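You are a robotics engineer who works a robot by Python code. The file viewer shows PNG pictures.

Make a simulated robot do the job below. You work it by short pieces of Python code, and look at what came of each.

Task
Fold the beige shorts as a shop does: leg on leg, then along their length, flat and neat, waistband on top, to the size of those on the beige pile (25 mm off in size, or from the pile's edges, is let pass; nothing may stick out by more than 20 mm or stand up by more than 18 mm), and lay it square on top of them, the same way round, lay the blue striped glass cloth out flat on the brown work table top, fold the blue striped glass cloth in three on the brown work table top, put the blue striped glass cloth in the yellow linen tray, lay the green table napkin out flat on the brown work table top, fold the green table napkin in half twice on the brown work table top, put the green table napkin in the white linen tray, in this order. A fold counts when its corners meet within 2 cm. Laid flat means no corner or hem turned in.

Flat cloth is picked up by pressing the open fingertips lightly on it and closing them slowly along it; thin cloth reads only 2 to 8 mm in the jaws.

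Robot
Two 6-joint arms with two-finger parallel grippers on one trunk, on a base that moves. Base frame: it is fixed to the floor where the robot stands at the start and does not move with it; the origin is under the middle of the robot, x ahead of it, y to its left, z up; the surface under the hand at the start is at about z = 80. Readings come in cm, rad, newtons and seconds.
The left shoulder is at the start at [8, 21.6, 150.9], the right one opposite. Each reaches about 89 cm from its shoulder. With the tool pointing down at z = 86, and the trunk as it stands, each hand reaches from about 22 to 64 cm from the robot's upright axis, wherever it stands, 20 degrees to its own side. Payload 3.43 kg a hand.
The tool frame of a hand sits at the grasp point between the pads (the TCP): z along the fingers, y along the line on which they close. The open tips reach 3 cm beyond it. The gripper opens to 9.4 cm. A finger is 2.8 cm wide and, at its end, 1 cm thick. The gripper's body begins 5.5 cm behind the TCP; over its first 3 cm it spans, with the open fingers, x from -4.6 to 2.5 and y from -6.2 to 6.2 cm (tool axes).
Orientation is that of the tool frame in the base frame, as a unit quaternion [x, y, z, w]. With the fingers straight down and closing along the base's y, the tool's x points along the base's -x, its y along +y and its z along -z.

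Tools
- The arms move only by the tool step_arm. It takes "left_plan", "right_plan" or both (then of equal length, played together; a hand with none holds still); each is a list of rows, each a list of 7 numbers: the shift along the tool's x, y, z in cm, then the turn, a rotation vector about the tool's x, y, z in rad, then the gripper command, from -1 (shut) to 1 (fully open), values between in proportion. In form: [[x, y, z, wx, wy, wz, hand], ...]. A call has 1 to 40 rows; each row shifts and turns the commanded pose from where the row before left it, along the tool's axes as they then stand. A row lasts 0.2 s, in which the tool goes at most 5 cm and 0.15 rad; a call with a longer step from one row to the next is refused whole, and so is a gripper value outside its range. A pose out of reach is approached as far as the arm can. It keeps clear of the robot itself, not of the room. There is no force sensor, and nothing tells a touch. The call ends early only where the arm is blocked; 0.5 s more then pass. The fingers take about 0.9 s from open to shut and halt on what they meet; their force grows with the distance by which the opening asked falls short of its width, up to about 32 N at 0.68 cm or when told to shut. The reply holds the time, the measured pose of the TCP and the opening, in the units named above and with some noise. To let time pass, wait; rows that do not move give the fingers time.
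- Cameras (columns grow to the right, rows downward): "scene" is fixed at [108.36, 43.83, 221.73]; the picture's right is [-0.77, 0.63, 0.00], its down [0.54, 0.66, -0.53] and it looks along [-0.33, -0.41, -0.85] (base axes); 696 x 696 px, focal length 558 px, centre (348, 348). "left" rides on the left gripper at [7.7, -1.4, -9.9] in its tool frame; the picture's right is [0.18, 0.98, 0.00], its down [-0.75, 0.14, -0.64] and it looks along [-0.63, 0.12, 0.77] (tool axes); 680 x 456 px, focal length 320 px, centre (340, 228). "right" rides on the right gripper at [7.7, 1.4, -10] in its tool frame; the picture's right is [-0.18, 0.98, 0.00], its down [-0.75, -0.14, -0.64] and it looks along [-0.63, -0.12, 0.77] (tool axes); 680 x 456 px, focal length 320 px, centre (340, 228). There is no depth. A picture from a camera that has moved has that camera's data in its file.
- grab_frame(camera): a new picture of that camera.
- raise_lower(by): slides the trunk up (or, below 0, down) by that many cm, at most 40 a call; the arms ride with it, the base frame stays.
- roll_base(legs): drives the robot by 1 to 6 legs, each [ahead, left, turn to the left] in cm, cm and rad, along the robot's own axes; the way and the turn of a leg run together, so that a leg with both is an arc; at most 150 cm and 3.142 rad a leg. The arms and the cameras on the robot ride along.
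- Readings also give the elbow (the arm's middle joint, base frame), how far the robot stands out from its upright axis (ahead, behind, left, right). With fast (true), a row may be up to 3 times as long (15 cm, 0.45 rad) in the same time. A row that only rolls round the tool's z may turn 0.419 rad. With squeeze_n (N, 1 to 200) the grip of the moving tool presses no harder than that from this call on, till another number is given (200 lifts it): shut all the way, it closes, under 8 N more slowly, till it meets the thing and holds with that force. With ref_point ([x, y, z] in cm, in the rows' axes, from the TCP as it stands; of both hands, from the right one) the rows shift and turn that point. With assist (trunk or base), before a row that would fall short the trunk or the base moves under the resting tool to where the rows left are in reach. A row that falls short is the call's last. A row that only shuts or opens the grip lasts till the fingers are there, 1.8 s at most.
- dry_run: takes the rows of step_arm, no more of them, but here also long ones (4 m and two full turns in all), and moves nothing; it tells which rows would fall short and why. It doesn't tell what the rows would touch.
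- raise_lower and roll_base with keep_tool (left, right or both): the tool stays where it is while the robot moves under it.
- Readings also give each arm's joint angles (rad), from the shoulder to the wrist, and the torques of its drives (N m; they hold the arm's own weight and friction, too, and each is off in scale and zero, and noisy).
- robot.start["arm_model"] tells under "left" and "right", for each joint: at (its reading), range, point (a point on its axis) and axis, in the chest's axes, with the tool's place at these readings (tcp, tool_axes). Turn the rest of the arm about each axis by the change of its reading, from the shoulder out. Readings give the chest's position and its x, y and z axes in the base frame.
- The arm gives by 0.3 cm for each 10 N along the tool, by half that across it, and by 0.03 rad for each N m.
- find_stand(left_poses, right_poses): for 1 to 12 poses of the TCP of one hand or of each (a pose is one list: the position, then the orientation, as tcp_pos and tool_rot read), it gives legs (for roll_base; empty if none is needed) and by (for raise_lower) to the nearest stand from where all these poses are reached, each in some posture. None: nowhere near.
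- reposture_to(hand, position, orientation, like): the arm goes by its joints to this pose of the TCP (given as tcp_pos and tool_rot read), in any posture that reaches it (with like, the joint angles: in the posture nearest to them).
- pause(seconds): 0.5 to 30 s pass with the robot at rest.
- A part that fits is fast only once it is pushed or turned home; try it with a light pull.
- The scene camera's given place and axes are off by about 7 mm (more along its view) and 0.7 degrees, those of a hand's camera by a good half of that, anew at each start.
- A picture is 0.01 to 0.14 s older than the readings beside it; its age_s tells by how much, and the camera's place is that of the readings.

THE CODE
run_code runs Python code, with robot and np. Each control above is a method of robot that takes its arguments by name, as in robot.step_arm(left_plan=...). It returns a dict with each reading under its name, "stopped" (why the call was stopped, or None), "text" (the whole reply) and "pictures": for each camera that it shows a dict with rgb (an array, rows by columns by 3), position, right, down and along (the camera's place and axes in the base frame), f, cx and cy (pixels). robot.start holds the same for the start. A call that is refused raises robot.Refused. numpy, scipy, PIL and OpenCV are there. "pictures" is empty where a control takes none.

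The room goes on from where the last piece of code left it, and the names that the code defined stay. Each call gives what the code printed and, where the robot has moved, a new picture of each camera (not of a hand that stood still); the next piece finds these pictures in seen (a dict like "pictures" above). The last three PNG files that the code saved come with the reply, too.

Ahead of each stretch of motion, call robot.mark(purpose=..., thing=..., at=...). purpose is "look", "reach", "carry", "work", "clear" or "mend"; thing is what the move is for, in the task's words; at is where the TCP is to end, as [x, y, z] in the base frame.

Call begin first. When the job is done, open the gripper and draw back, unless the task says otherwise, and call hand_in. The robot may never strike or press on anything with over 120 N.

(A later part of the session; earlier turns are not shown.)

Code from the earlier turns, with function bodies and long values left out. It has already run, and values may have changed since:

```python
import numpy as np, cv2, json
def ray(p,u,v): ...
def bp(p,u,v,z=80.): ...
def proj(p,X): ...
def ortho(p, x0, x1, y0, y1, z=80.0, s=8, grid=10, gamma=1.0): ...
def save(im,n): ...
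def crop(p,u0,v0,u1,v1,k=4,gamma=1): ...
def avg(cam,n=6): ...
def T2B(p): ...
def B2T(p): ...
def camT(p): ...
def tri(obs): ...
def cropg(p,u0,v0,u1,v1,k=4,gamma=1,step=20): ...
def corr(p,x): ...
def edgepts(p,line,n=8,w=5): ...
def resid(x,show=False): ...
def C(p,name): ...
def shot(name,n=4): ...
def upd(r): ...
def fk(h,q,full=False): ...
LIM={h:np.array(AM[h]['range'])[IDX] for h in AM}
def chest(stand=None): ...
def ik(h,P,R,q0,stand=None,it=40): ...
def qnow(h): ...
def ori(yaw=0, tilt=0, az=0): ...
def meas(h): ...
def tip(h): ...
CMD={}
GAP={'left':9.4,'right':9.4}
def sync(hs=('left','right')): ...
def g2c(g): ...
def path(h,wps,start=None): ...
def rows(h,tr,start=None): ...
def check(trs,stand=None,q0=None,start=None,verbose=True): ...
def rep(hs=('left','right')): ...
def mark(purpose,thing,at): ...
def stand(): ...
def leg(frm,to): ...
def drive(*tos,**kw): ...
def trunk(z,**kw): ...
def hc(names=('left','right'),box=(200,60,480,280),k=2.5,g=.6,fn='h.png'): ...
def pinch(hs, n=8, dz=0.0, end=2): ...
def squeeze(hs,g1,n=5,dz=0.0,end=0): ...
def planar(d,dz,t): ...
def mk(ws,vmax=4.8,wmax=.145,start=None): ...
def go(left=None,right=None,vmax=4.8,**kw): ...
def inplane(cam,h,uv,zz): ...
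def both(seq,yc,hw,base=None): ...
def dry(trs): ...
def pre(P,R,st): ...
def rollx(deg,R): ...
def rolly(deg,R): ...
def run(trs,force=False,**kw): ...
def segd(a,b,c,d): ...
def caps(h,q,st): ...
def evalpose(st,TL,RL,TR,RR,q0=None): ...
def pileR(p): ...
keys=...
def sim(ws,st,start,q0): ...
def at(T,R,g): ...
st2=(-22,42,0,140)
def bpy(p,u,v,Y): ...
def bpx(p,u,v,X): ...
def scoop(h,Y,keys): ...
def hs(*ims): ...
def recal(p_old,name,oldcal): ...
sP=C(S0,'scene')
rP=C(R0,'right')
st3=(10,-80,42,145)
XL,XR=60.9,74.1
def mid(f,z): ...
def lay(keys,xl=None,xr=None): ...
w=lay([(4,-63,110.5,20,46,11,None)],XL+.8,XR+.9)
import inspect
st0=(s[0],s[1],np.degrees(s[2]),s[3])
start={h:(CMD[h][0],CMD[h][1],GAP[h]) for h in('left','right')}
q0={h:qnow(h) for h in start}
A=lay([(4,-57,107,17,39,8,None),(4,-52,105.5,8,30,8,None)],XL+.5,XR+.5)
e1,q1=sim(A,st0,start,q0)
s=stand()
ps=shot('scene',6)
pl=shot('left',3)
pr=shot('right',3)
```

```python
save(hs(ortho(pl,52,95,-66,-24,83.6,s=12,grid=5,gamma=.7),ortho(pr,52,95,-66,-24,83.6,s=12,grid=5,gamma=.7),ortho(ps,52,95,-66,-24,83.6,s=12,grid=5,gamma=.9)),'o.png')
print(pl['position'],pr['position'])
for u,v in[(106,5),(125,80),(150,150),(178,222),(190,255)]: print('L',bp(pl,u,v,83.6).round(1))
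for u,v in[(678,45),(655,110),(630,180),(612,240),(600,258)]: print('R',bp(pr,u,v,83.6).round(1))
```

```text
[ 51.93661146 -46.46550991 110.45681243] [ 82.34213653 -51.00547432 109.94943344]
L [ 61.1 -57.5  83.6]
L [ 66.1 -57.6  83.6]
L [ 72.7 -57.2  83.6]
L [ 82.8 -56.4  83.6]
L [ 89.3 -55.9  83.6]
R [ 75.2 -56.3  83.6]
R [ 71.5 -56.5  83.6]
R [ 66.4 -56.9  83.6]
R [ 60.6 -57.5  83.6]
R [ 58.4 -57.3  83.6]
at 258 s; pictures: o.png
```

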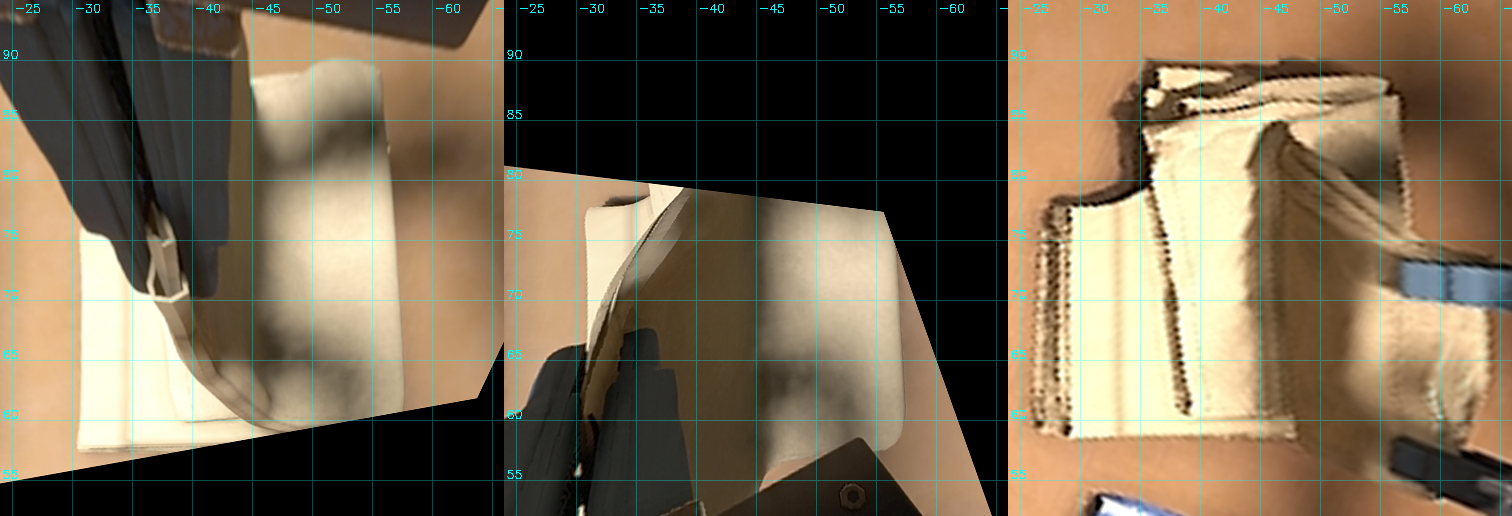

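```python
save(cropg(pl,200,0,480,220,4,.7),'a.png')
save(cropg(ps,180,220,320,340,8,.8,10),'b.png')
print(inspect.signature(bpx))
for u,v in[(352,150),(350,120),(343,90),(328,62),(305,32),(280,12),(258,2)]: print(u,v,bpx(pl,u,v,59.2).round(1),bpx(pl,u,v,58.5).round(1))
```

```text
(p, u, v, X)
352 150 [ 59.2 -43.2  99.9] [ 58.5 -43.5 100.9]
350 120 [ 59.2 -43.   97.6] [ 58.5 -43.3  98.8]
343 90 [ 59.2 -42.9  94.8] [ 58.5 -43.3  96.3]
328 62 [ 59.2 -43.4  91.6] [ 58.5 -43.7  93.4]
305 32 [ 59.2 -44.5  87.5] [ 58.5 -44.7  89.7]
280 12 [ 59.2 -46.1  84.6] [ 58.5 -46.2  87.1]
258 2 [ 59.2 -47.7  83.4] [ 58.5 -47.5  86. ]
at 258 s; pictures: a.png, b.png
```

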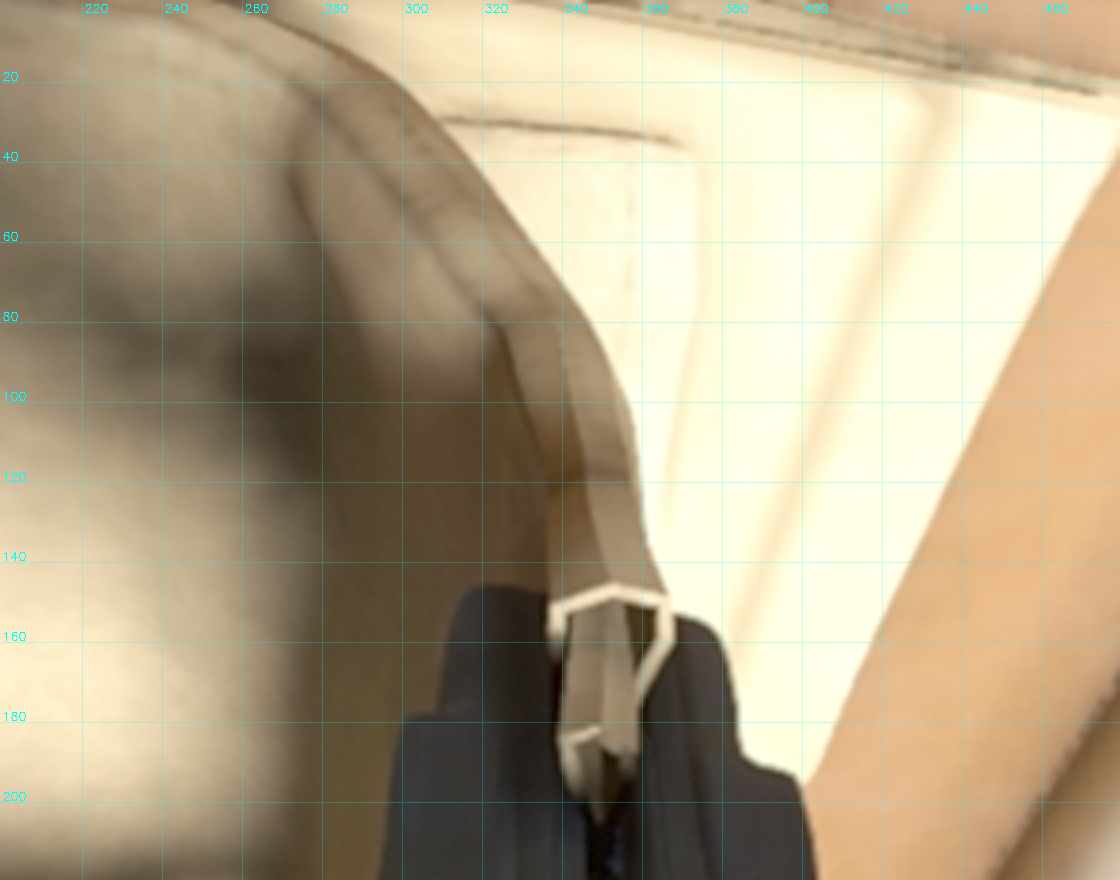

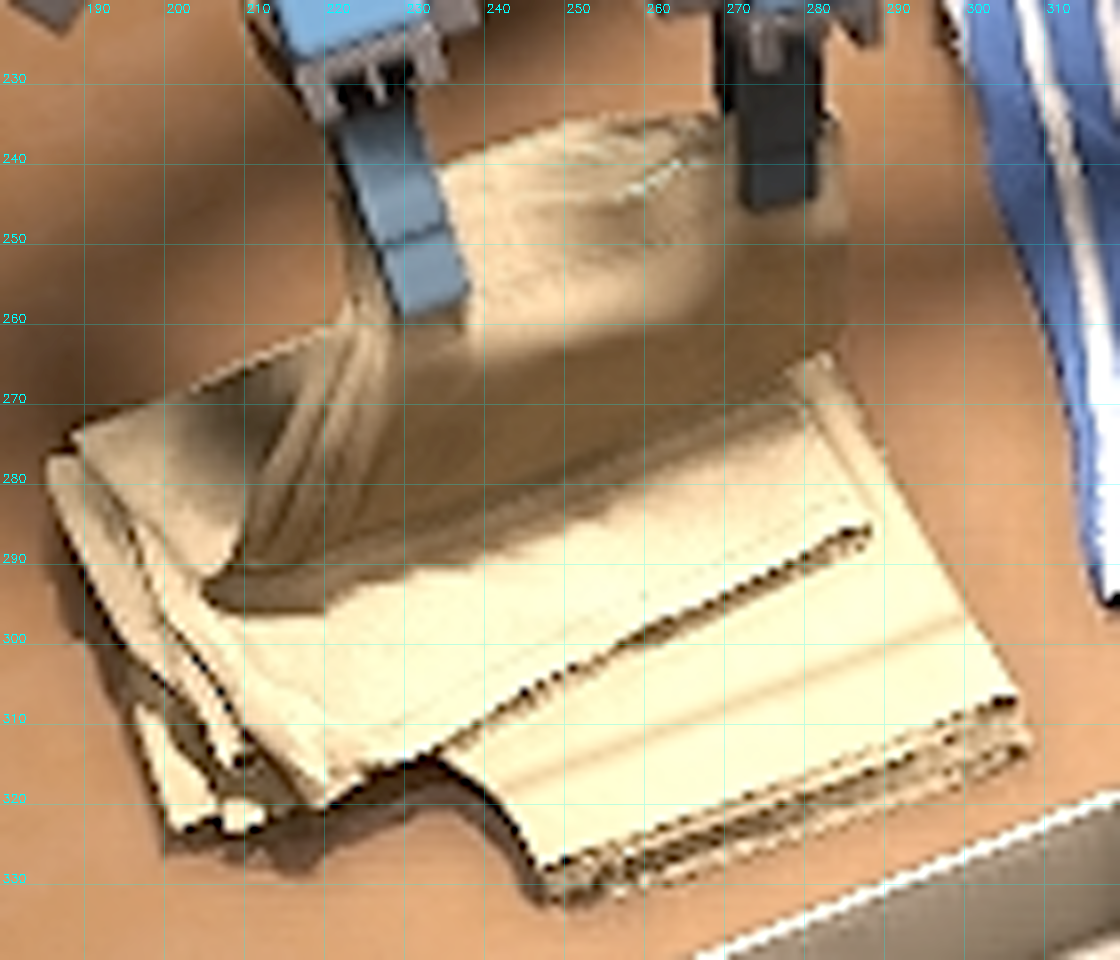

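```python
for u,v,Y in[(268,233.5,-43.9),(284,234,-43.8),(250,235,-44.5),(235,240,-45.1),(276,246,-42.4),(233.5,258,-42.6)]: print(u,v,bpy(ps,u,v,Y).round(1))
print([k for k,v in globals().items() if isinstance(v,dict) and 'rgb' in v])
import os,glob,time
print([(f,int(time.time()-os.path.getmtime(f))) for f in sorted(glob.glob('*.png'),key=os.path.getmtime)])
```

```text
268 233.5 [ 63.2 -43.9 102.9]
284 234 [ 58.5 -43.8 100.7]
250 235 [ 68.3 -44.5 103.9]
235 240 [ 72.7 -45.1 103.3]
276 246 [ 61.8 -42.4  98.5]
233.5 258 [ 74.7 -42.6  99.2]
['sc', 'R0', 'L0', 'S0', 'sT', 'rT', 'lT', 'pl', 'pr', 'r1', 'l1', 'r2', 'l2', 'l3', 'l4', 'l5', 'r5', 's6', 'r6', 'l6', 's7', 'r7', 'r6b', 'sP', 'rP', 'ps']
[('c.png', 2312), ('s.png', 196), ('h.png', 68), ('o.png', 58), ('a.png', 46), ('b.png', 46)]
at 258 s; pictures: none, as the robot has not moved
```

```python
def th(p,w=420):
    im=p['rgb'];k=w/im.shape[1];return cv2.resize(im,None,fx=k,fy=k,interpolation=cv2.INTER_AREA)
save(np.vstack([hs(*[th(globals()[k]) for k in('s6','s7','sP','sT')]),hs(*[th(globals()[k]) for k in('r6','r7','rP','r6b')])]),'a.png')
```

```text
at 258 s; pictures: a.png
```

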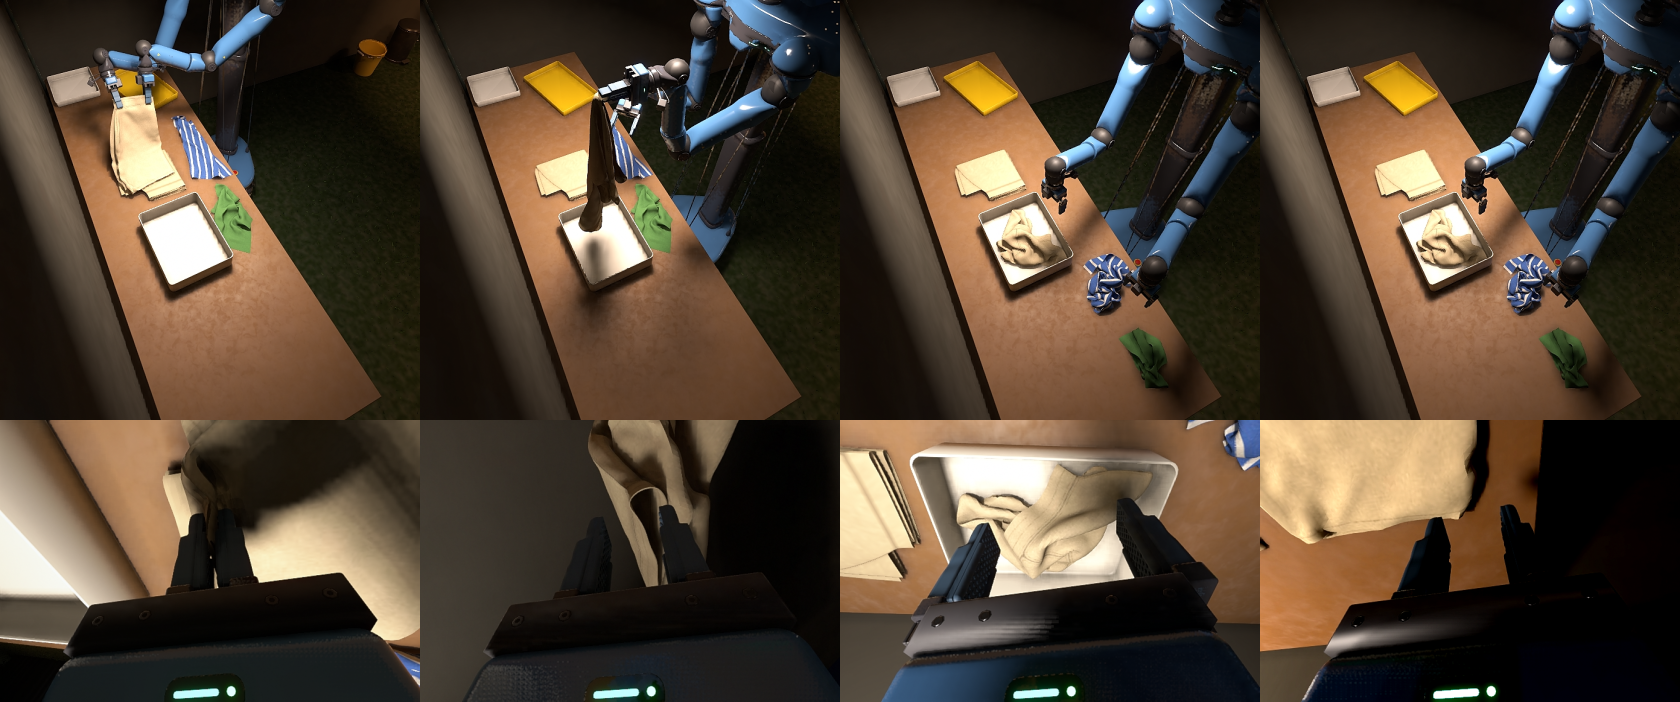

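```python
def cal(p,name):
    return p
print(sP['position'],ps['position'],rP['position'])
save(hs(ortho(sP,52,95,-66,-24,82.3,s=14,grid=5,gamma=1.3),ortho(rP,52,95,-66,-24,82.3,s=14,grid=5,gamma=1.3)),'a.png')
```

```text
[ 95.10429381  66.92944323 220.1937565 ] [ 95.10429381  66.92944323 220.1937565 ] [ 49.80068986  -0.65045598 118.15175772]
at 258 s; pictures: a.png
```

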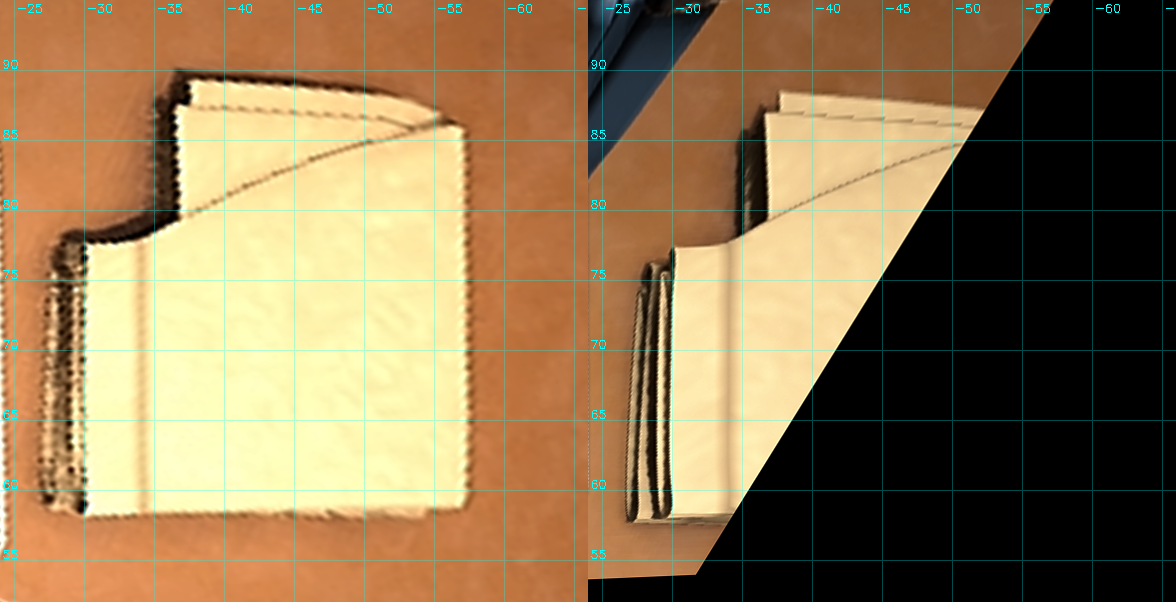

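```python
def lay2(keys,xl,xr,dr=-.5):
    w=lay(keys,xl,xr);w['right']=[(n,[P[0],P[1]+dr,P[2]],R,g) for n,P,R,g in w['right']];return w
mark('work','beige shorts',[67.5,-47,100])
go(**lay2([(4,-47.5,104,10,32,8,None),(3,-50,103,8,30,8,None),(4,-47.8,98.8,4,26,8,None)],XL+.5,XR+.4))
ps=shot('scene',6);pl=shot('left',3);pr=shot('right',3)
def tri3(z=83.6,fn='o.png',box=(52,95,-66,-24)): save(hs(ortho(pl,*box,z,s=12,grid=5,gamma=.7),ortho(pr,*box,z,s=12,grid=5,gamma=.7),ortho(ps,*box,z,s=12,grid=5,gamma=.9)),fn)
tri3()
```

```text
left n 11 OK err 0.001 marg 0.09@3 elbowz 114 dq 0.04 |q6|min 1.79 q4min 1.24 step 2.1 turn 0.020 [-0.73  0.7   1.24 -0.07 -1.79 -0.02]
right n 11 OK err 0.001 marg 0.13@6 elbowz 109 dq 0.06 |q6|min 1.72 q4min 1.50 step 2.2 turn 0.020 [ 0.25  0.48  1.55  0.41 -1.79 -2.52]
  left tip [ 61.42 -47.54  98.82] d [0.01 0.27 0.02] drot 0.004 gap 0.81 t 261.7
  right tip [ 74.67 -47.99  98.62] d [ 0.18  0.32 -0.18] drot 0.005 gap 0.9 t 261.7
at 262 s; pictures: scene, right, left, o.png
```

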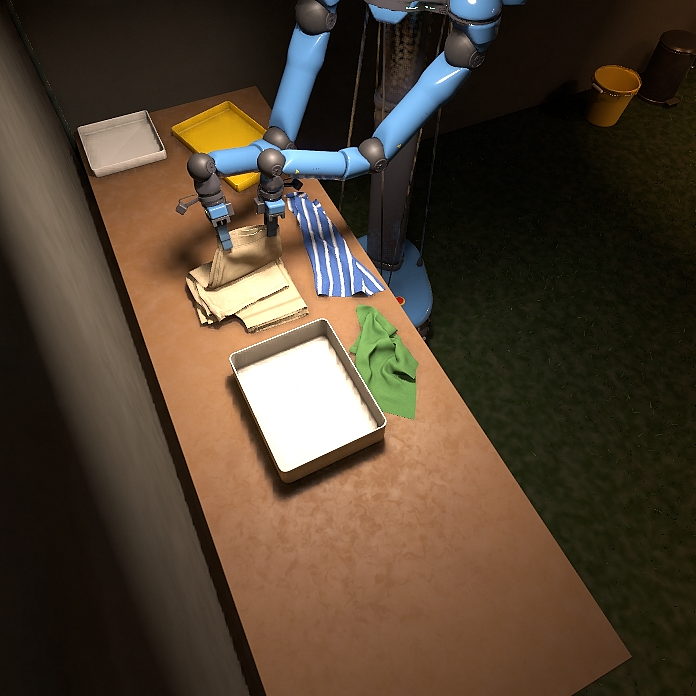

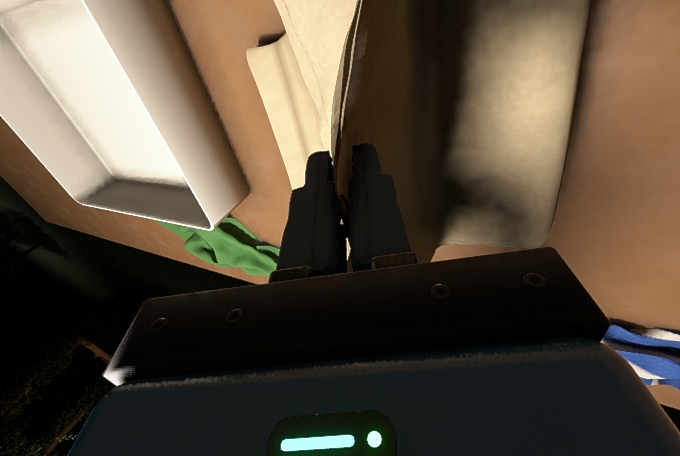

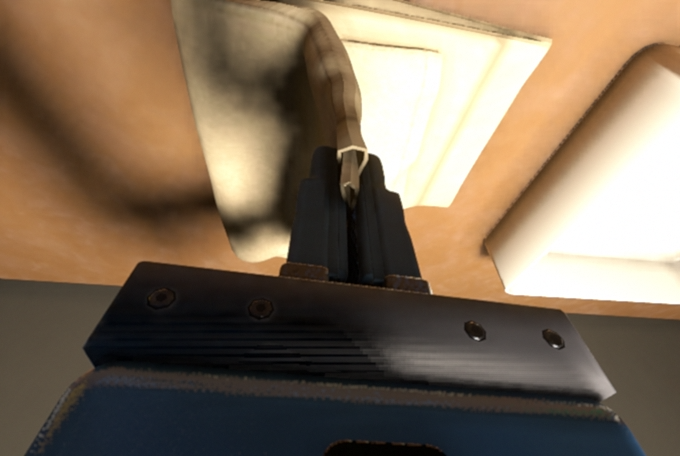

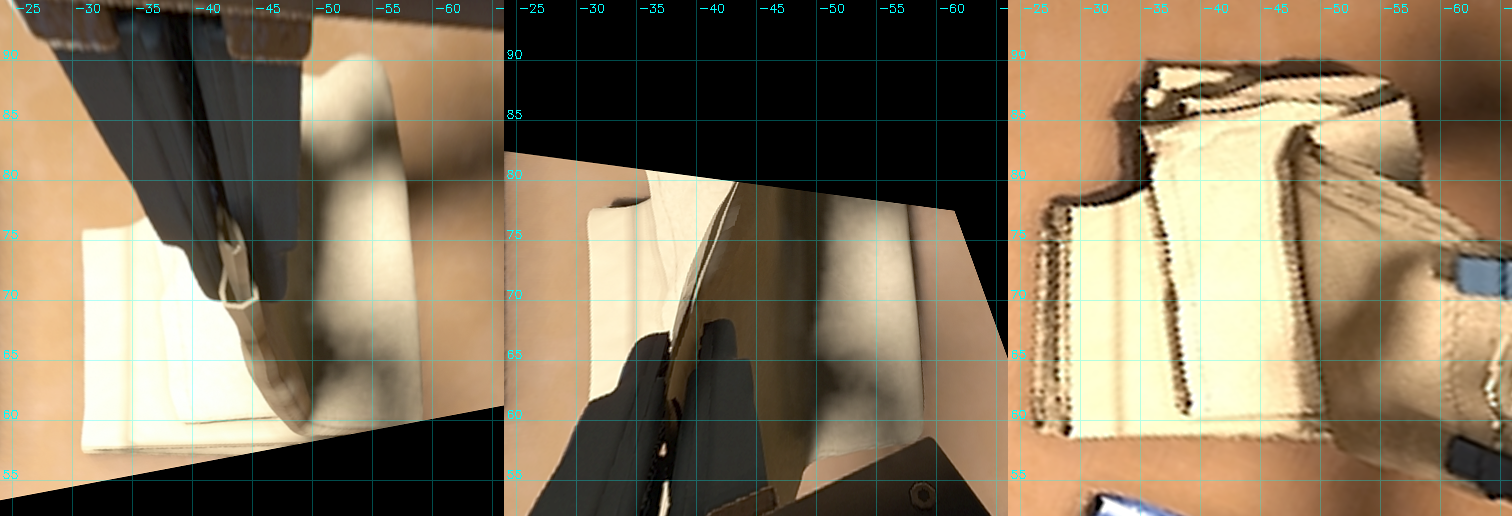

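```python
mark('work','beige shorts',[67.5,-36.5,89.5])
go(**lay2([(4,-41.8,92.8,-2,18,8,None),(5,-36.6,86.8,-10,8,8,None)],XL+.3,XR+.3,dr=-.2))
ps=shot('scene',6);pl=shot('left',3);pr=shot('right',3)
tri3()
save(cropg(ps,170,210,330,345,8,.9,10),'b.png')
```

```text
left n 9 OK err 0.001 marg 0.23@0 elbowz 114 dq 0.10 |q6|min 1.40 q4min 0.71 step 2.9 turn 0.032 [-0.45  0.77  0.71  0.21 -1.4  -0.32]
right n 9 OK err 0.001 marg 0.22@0 elbowz 109 dq 0.16 |q6|min 1.32 q4min 0.56 step 2.9 turn 0.040 [-0.02  0.86  0.56  0.11 -1.32 -2.41]
  left tip [ 61.09 -36.38  86.84] d [-0.11  0.23  0.03] drot 0.006 gap 0.81 t 264.0
  right tip [ 74.47 -36.46  86.72] d [ 0.08  0.34 -0.08] drot 0.003 gap 0.9 t 264.0
at 264 s; pictures: scene, right, left, o.png, b.png
```

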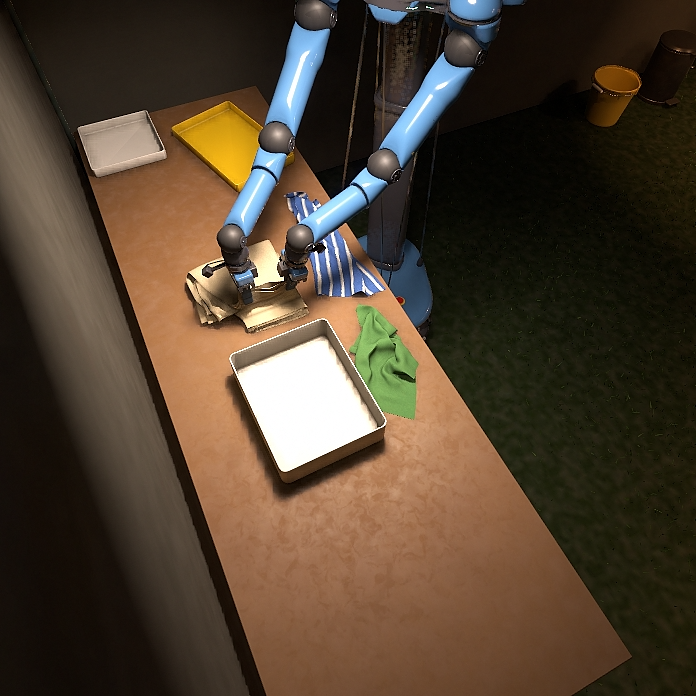

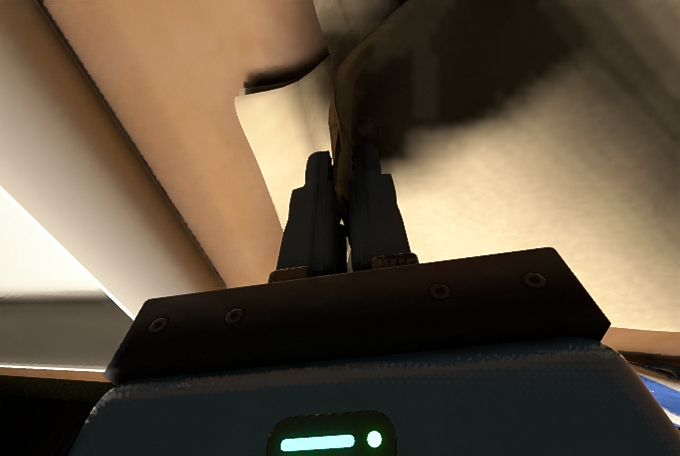

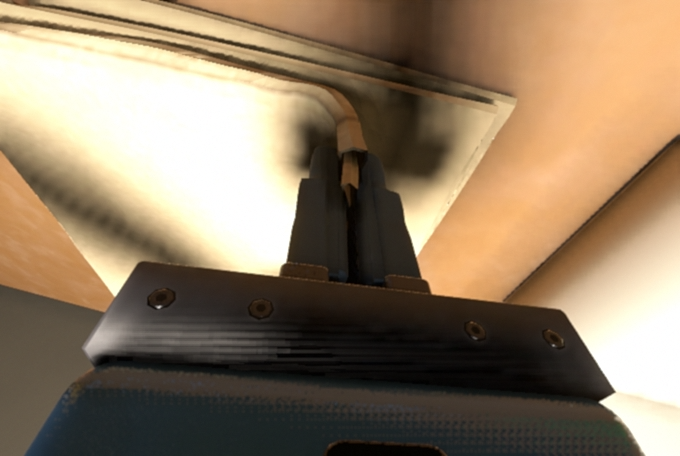

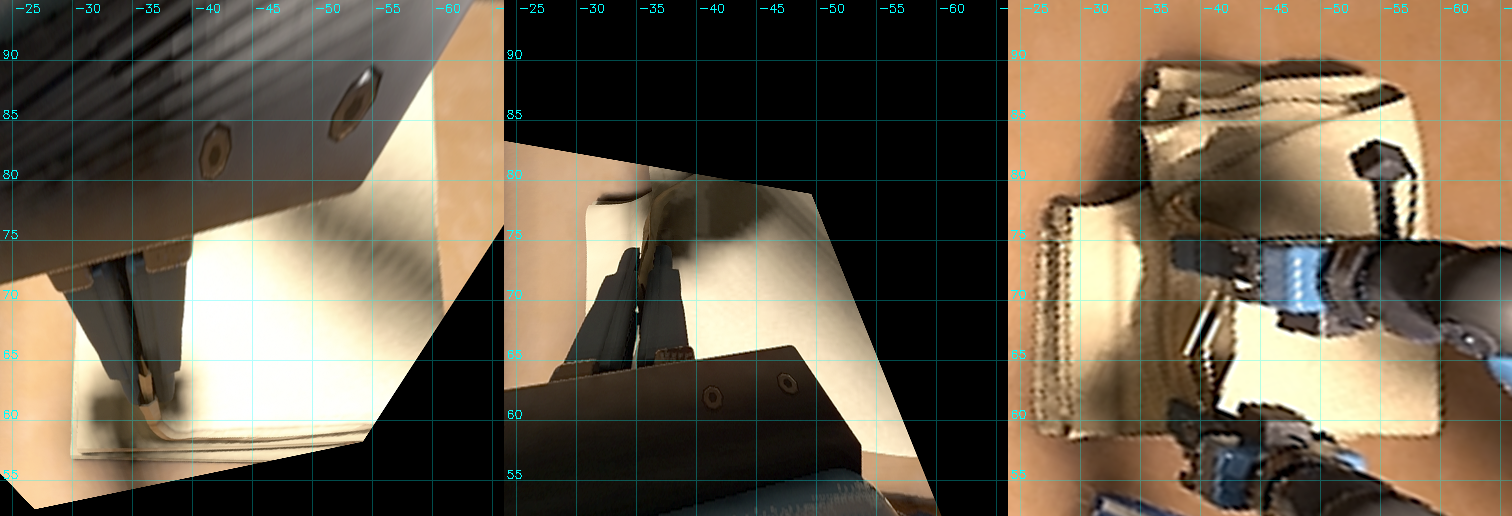

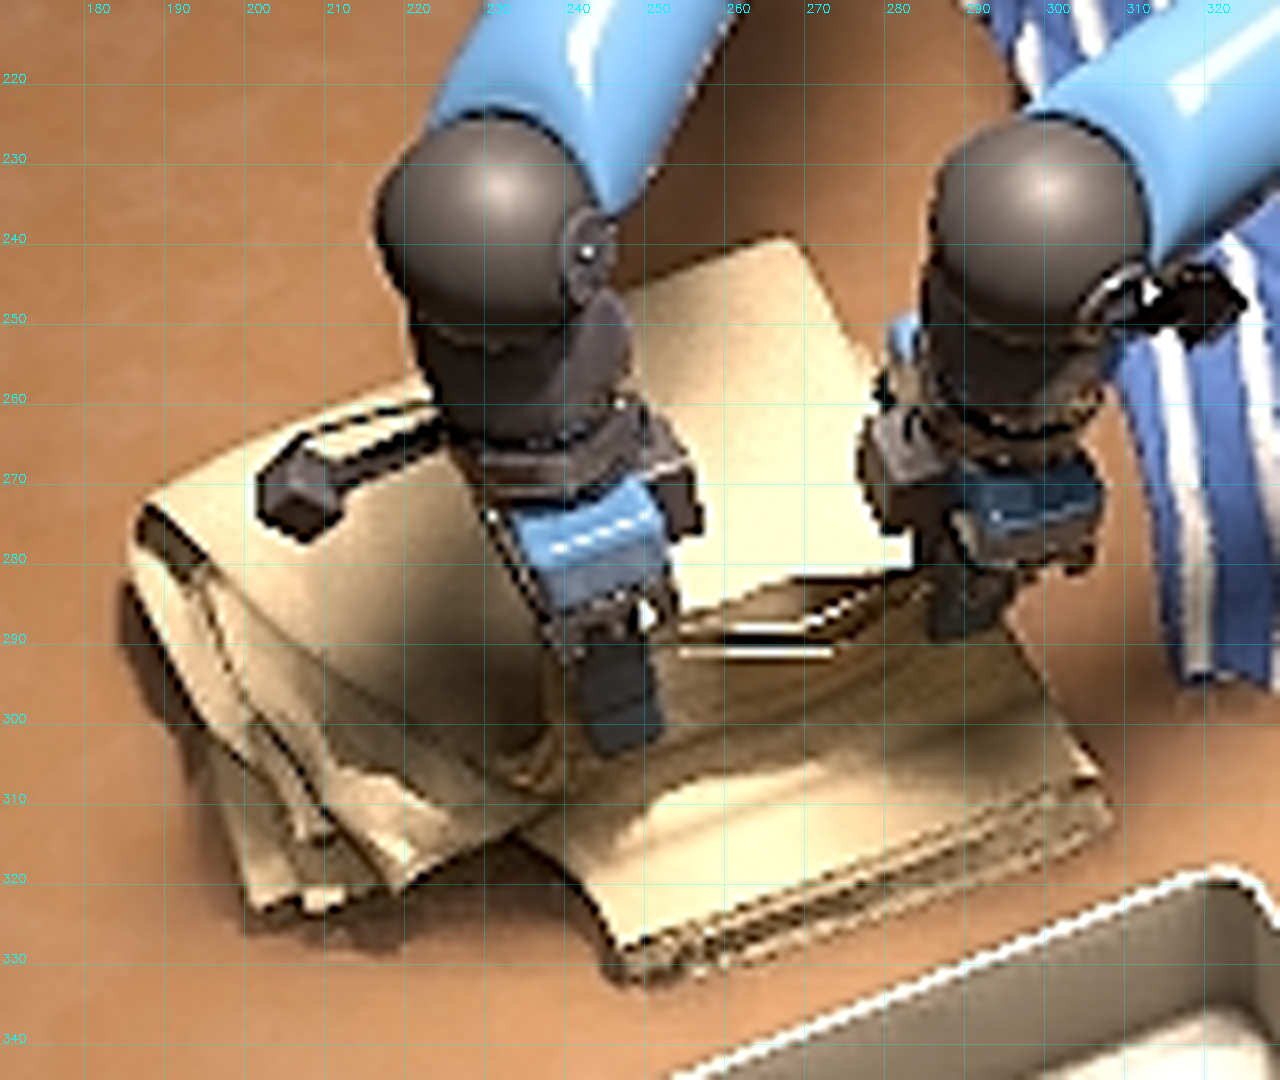

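```python
print({k:v for k,v in robot.start.items() if k not in('pictures','arm_model','text')})
print(robot.start['text'][:1500])
print(LIM)
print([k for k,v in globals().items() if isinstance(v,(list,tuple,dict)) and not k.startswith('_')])
```

```text
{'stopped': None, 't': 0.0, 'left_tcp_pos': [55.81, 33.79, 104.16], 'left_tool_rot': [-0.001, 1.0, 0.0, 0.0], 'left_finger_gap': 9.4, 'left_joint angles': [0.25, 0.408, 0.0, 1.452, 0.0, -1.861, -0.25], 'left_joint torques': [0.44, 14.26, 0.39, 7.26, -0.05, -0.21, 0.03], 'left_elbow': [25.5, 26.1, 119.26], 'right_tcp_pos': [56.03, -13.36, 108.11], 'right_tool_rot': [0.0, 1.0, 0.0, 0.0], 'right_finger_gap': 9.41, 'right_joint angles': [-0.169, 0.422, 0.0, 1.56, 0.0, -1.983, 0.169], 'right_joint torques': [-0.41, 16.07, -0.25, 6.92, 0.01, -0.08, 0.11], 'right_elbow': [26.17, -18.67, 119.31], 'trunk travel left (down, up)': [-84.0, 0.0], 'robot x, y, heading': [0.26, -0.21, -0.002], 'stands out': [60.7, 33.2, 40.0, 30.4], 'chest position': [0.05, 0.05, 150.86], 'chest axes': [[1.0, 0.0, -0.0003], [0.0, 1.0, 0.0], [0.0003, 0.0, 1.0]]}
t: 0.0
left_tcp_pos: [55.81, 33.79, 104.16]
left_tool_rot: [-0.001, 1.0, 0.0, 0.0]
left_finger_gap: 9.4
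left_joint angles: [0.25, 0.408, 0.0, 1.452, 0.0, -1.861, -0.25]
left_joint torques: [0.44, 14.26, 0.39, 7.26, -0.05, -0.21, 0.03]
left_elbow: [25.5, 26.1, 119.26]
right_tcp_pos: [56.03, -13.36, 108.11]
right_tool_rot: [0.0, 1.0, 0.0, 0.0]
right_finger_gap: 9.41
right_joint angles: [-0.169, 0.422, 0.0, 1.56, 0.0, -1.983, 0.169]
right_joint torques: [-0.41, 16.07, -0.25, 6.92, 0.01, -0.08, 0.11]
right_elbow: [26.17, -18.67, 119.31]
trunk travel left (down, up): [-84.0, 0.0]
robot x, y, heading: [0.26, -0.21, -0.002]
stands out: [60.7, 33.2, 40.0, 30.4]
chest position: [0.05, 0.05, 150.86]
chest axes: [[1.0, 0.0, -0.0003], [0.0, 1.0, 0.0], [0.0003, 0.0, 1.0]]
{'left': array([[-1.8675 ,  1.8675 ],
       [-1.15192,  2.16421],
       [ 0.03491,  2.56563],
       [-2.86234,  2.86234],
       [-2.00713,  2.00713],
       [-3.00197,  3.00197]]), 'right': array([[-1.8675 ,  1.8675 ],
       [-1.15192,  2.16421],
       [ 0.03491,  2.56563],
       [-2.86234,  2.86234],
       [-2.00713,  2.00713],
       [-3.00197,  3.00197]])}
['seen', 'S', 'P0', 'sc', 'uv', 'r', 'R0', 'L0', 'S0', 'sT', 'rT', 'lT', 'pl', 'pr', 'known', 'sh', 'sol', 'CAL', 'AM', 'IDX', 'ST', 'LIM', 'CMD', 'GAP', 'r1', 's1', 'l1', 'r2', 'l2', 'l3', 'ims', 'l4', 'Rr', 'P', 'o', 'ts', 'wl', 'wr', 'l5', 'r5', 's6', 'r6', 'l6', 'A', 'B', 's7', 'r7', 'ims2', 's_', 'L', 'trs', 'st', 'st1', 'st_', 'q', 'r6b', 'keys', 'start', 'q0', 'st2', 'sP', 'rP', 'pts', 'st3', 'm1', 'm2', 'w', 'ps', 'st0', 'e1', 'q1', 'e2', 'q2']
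at 264 s; pictures: none, as the robot has not moved
```

```python
print(keys,st2,st3);print(w if len(str(w))<600 else '')
s=stand();print(s)
qs={h:qnow(h) for h in('left','right')}
def best(h,T,st,q0,leans=(0,8,16),prange=range(0,85,5)):
    s_=(st[0],st[1],np.radians(st[2]),st[3]);out=[]
    for e in leans:
        ok=[]
        for p in prange:
            R=rolly(e,pileR(p)[0 if h=='left' else 1])
            q,er,m,el=ik(h,np.array(T,float)-3*R[:,2],R,q0,s_)
            if er<5e-3 and m>.06 and q[2]>.3 and (h=='right' or q[0]>-.95): ok.append(p)
        out.append((e,(ok[0],ok[-1]) if ok else None))
    return out
for st in[(9.6,-71.1,42,150.9),(9.6,-77,42,150.9)]:
  print(st)
  for Y,z in[(-36,100),(-34,115),(-33,128),(-38,125),(-45,119),(-52,112),(-56,108)]:
    print(Y,z,best('left',[61.3,Y,z],st,qs['left']),best('right',[74.5,Y,z],st,qs['right']))
```

```text
[(-42, 99, 8, 32), (-34, 85, -8, 14)] (-22, 42, 0, 140) (10, -80, 42, 145)
{'left': [(4, [61.699999999999996, -63, 110.5], array([[-9.81627183e-01, -6.52605199e-02,  1.79301805e-01],
       [ 1.33909282e-17,  9.39692621e-01,  3.42020143e-01],
       [-1.90808995e-01,  3.35736270e-01, -9.22427821e-01]]), None)], 'right': [(4, [75.0, -64.6, 110.7], array([[ 1.00000000e+00, -3.76289748e-16,  1.59725522e-16],
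       [-3.76289748e-16, -6.94658370e-01,  7.19339800e-01],
       [-1.59725522e-16, -7.19339800e-01, -6.94658370e-01]]), None)]}
[  9.6275405  -70.54581819   0.73233204 139.55      ]
(9.6, -71.1, 42, 150.9)
-36 100 [(0, (0, 35)), (8, (0, 45)), (16, (0, 55))] [(0, (5, 55)), (8, (0, 50)), (16, (0, 50))]
-34 115 [(0, (0, 75)), (8, (0, 80)), (16, (0, 80))] [(0, (0, 75)), (8, (0, 70)), (16, (0, 65))]
-33 128 [(0, (45, 80)), (8, (40, 80)), (16, (30, 80))] [(0, (20, 80)), (8, (20, 80)), (16, (10, 80))]
-38 125 [(0, (45, 80)), (8, (40, 80)), (16, (30, 80))] [(0, (30, 80)), (8, (25, 80)), (16, (15, 80))]
-45 119 [(0, (40, 50)), (8, (25, 45)), (16, (0, 45))] [(0, (30, 80)), (8, (20, 80)), (16, (15, 70))]
-52 112 [(0, (0, 25)), (8, (0, 25)), (16, (0, 20))] [(0, (20, 70)), (8, (10, 65)), (16, (0, 55))]
-56 108 [(0, (0, 15)), (8, (0, 15)), (16, (0, 10))] [(0, (15, 60)), (8, (0, 50)), (16, (0, 45))]
(9.6, -77, 42, 150.9)
-36 100 [(0, (10, 35)), (8, (0, 50)), (16, (0, 55))] [(0, (25, 50)), (8, (15, 50)), (16, (10, 50))]
-34 115 [(0, (0, 80)), (8, (0, 80)), (16, (0, 80))] [(0, (10, 75)), (8, (5, 70)), (16, (0, 65))]
-33 128 [(0, (35, 80)), (8, (30, 80)), (16, (20, 80))] [(0, (10, 80)), (8, (5, 80)), (16, (0, 80))]
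-38 125 [(0, (40, 80)), (8, (30, 80)), (16, (20, 80))] [(0, (0, 80)), (8, (0, 80)), (16, (0, 80))]
-45 119 [(0, (30, 80)), (8, (20, 80)), (16, (0, 80))] [(0, (15, 80)), (8, (10, 80)), (16, (0, 70))]
-52 112 [(0, (0, 45)), (8, (0, 40)), (16, (0, 40))] [(0, (10, 75)), (8, (0, 65)), (16, (0, 60))]
-56 108 [(0, (0, 30)), (8, (0, 30)), (16, (0, 25))] [(0, (0, 65)), (8, (0, 55)), (16, (0, 50))]
at 264 s; pictures: none, as the robot has not moved
```

```python
s=stand();st0=(s[0],s[1],np.degrees(s[2]),s[3])
start={h:(CMD[h][0],CMD[h][1],GAP[h]) for h in('left','right')};q0={h:qnow(h) for h in start}
A=lay2([(3,-41.8,92.8,-2,18,8,None),(3,-48,98,6,26,8,None)],XL+.4,XR+.4,dr=-.2)
e1,q1=sim(A,st0,start,q0)
dz=150.8-st0[3];st1=st0[:3]+(150.8,)
s1={h:(e1[h][0]+[0,0,dz],e1[h][1],e1[h][2]) for h in e1}
B=lay2([(4,-50,118,26,38,12,None),(4,-46.5,124.5,40,45,12,None),(6,-41,129.3,45,45,12,None)],XL+.8,XR+.8,dr=-.2)
e2,q2=sim(B,st1,s1,q1)
for k in(4,8):
    tr=mk(B,start=s1);check({h:t[:k] for h,t in tr.items()},(st1[0],st1[1],np.radians(st1[2]),st1[3]),q1,s1)
```

```text
left n 6 OK err 0.000 marg 0.23@5 elbowz 114 dq 0.16 |q6|min 1.46 q4min 0.82 step 3.4 turn 0.052 [-0.75  0.69  1.23 -0.11 -1.78 -0.  ]
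right n 6 OK err 0.000 marg 0.23@5 elbowz 109 dq 0.26 |q6|min 1.41 q4min 0.77 step 3.4 turn 0.065 [ 0.26  0.47  1.54  0.41 -1.78 -2.54]
left n 14 OK err 0.001 marg 0.05@9 elbowz 125 dq 0.12 |q6|min 1.79 q4min 1.25 step 3.0 turn 0.103 [-0.88  0.86  1.34 -0.89 -1.95 -0.22]
right n 14 OK err 0.001 marg 0.12@4 elbowz 120 dq 0.07 |q6|min 1.78 q4min 1.57 step 2.9 turn 0.061 [ 0.25  0.7   1.68  0.71 -1.86 -2.26]
left n 4 OK err 0.000 marg 0.10@3 elbowz 125 dq 0.12 |q6|min 1.79 q4min 1.25 step 3.0 turn 0.103 [-0.93  0.75  1.31 -0.52 -1.91  0.03]
right n 4 OK err 0.000 marg 0.13@3 elbowz 120 dq 0.07 |q6|min 1.78 q4min 1.57 step 2.9 turn 0.061 [ 0.38  0.49  1.72  0.65 -1.88 -2.48]
left n 8 OK err 0.000 marg 0.06@7 elbowz 125 dq 0.12 |q6|min 1.79 q4min 1.25 step 3.0 turn 0.103 [-0.95  0.82  1.29 -0.79 -1.95 -0.08]
right n 8 OK err 0.001 marg 0.12@4 elbowz 120 dq 0.07 |q6|min 1.78 q4min 1.57 step 2.9 turn 0.061 [ 0.35  0.57  1.75  0.76 -1.86 -2.36]
at 264 s; pictures: none, as the robot has not moved
```

```python
mark('mend','beige shorts',[68,-43,131])
go(**A)
trunk(150.8)
go(**B)
ps=shot('scene',6);pl=shot('left',3);pr=shot('right',3)
save(cropg(ps,150,130,330,345,6,.7,10),'b.png')
```

```text
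left n 6 OK err 0.000 marg 0.23@5 elbowz 114 dq 0.16 |q6|min 1.46 q4min 0.82 step 3.4 turn 0.052 [-0.75  0.69  1.23 -0.11 -1.78 -0.  ]
right n 6 OK err 0.000 marg 0.23@5 elbowz 109 dq 0.26 |q6|min 1.41 q4min 0.78 step 3.4 turn 0.065 [ 0.26  0.47  1.54  0.41 -1.78 -2.54]
  left tip [ 61.1  -47.85  97.79] d [-0.2   0.17 -0.2 ] drot 0.006 gap 0.81 t 265.7
  right tip [ 74.6  -47.97  97.75] d [ 0.09  0.25 -0.24] drot 0.008 gap 0.9 t 265.7
trunk 150.6 None
left n 14 OK err 0.001 marg 0.05@9 elbowz 125 dq 0.12 |q6|min 1.80 q4min 1.26 step 3.1 turn 0.105 [-0.88  0.86  1.34 -0.89 -1.95 -0.23]
right n 14 OK err 0.001 marg 0.12@4 elbowz 120 dq 0.08 |q6|min 1.78 q4min 1.56 step 3.0 turn 0.063 [ 0.25  0.7   1.68  0.71 -1.86 -2.26]
  left tip [ 61.82 -40.99 129.44] d [0.12 0.   0.14] drot 0.009 gap 0.81 t 271.7
  right tip [ 74.92 -41.12 129.38] d [0.03 0.07 0.07] drot 0.007 gap 0.9 t 271.7
at 274 s; pictures: scene, right, left, b.png
```

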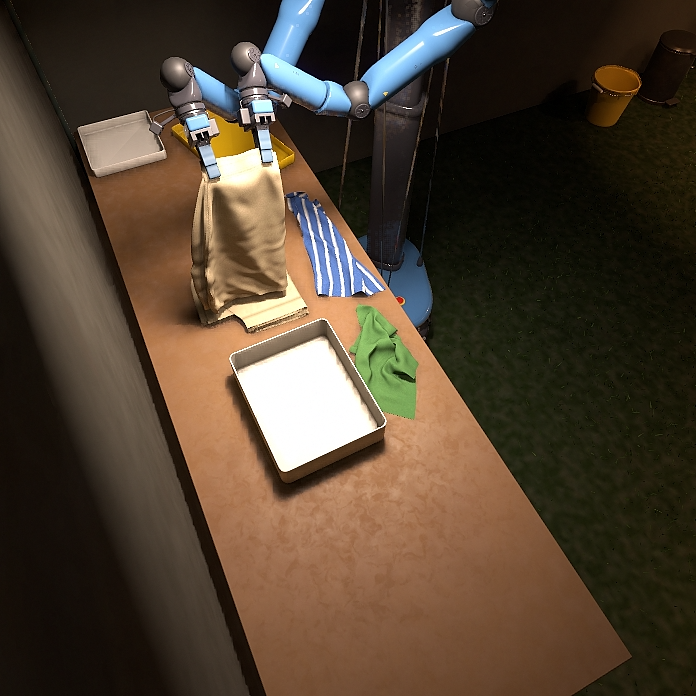

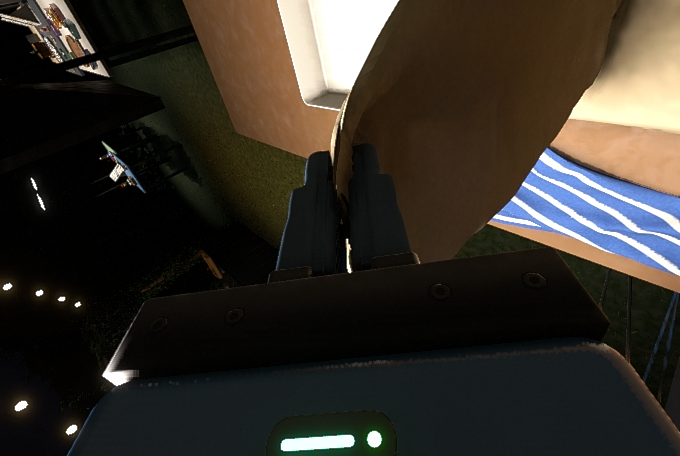

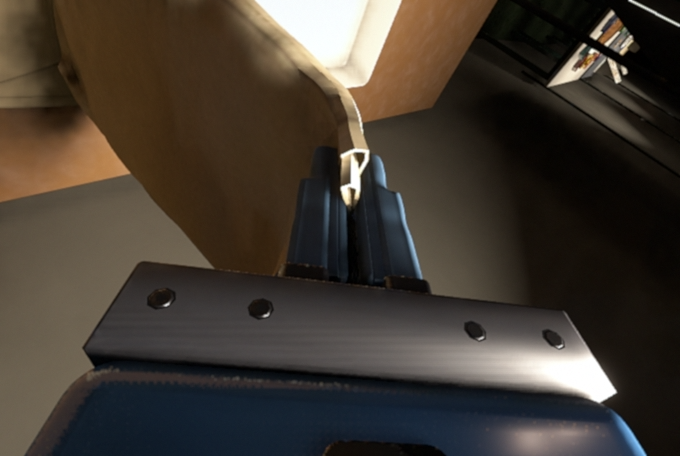

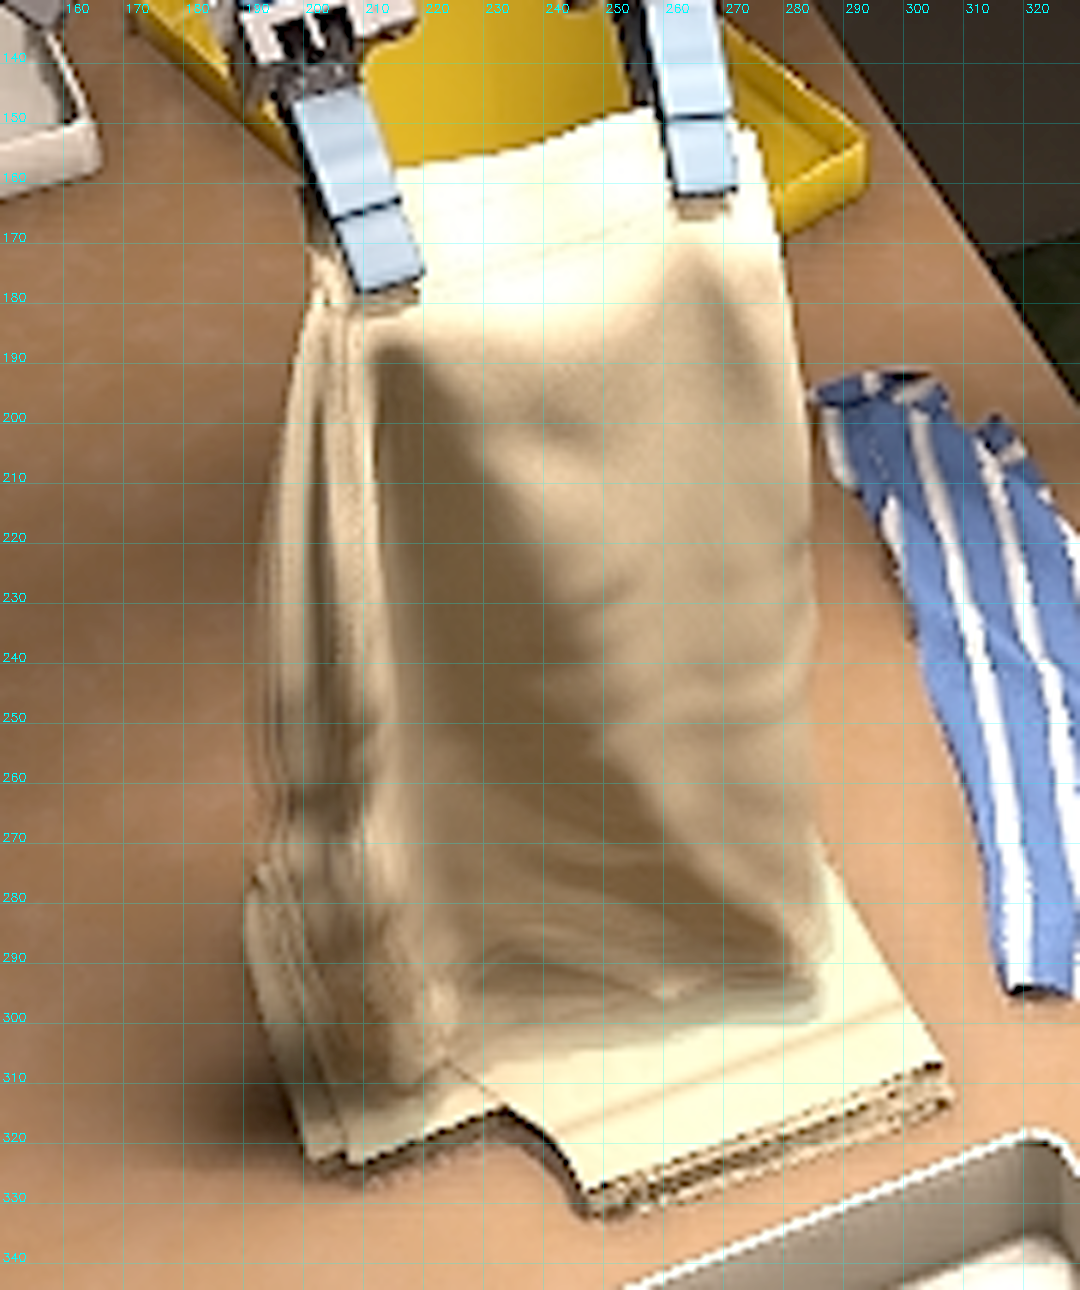

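```python
fr=[]
for i in range(8):
    f=robot.grab_frame(camera='scene');p=f['pictures']['scene'];fr.append((f.get('t'),C(p,'scene')))
print([a for a,b in fr])
save(np.vstack([hs(*[cropg(p,175,230,315,340,3,.7,20) for t,p in fr[i:i+4]]) for i in(0,4)]),'b.png')
```

```text
[None, None, None, None, None, None, None, None]
at 276 s; pictures: b.png
```

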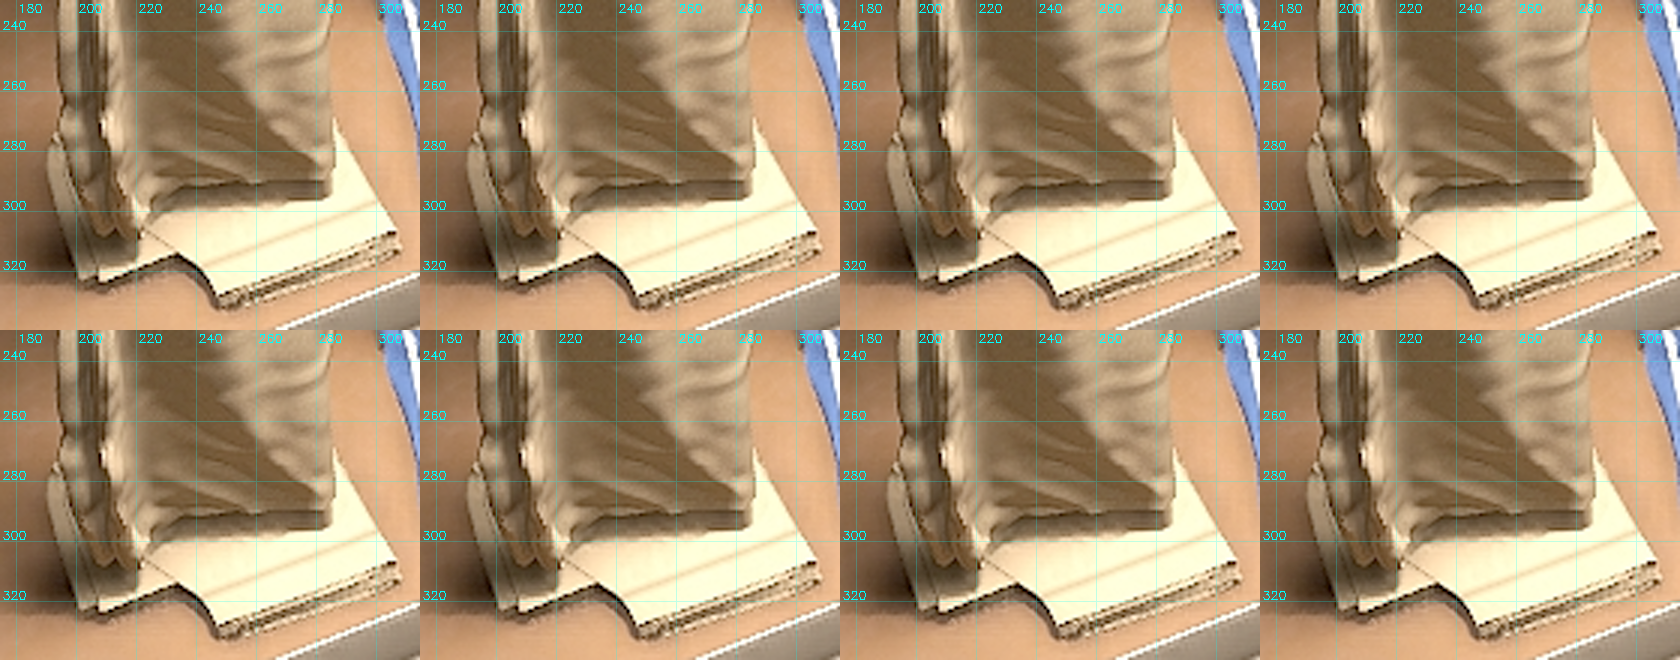

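```python
ps=shot('scene',4);pl=shot('left',4);pr=shot('right',4)
save(hs(cropg(pl,0,0,200,200,4,.5,20),cropg(pr,500,0,680,200,4,.5,20)),'a.png')
save(cropg(ps,180,240,310,335,9,.7,10),'b.png')
for z in(83,84,85,86,87): print(z,bp(ps,283,290,z).round(1),bp(ps,258,290,z).round(1),bp(ps,221,309,z).round(1),bp(ps,209,308,z).round(1))
```

```text
83 [ 62.5 -38.4  83. ] [ 69.5 -41.6  83. ] [ 82.3 -39.5  83. ] [ 85.5 -41.4  83. ]
84 [ 62.8 -37.6  84. ] [ 69.7 -40.9  84. ] [ 82.4 -38.7  84. ] [ 85.6 -40.6  84. ]
85 [ 63.  -36.8  85. ] [ 69.9 -40.1  85. ] [ 82.5 -38.   85. ] [ 85.6 -39.8  85. ]
86 [ 63.2 -36.1  86. ] [ 70.1 -39.3  86. ] [ 82.6 -37.2  86. ] [ 85.7 -39.1  86. ]
87 [ 63.5 -35.3  87. ] [ 70.3 -38.5  87. ] [ 82.7 -36.4  87. ] [ 85.8 -38.3  87. ]
at 276 s; pictures: a.png, b.png
```

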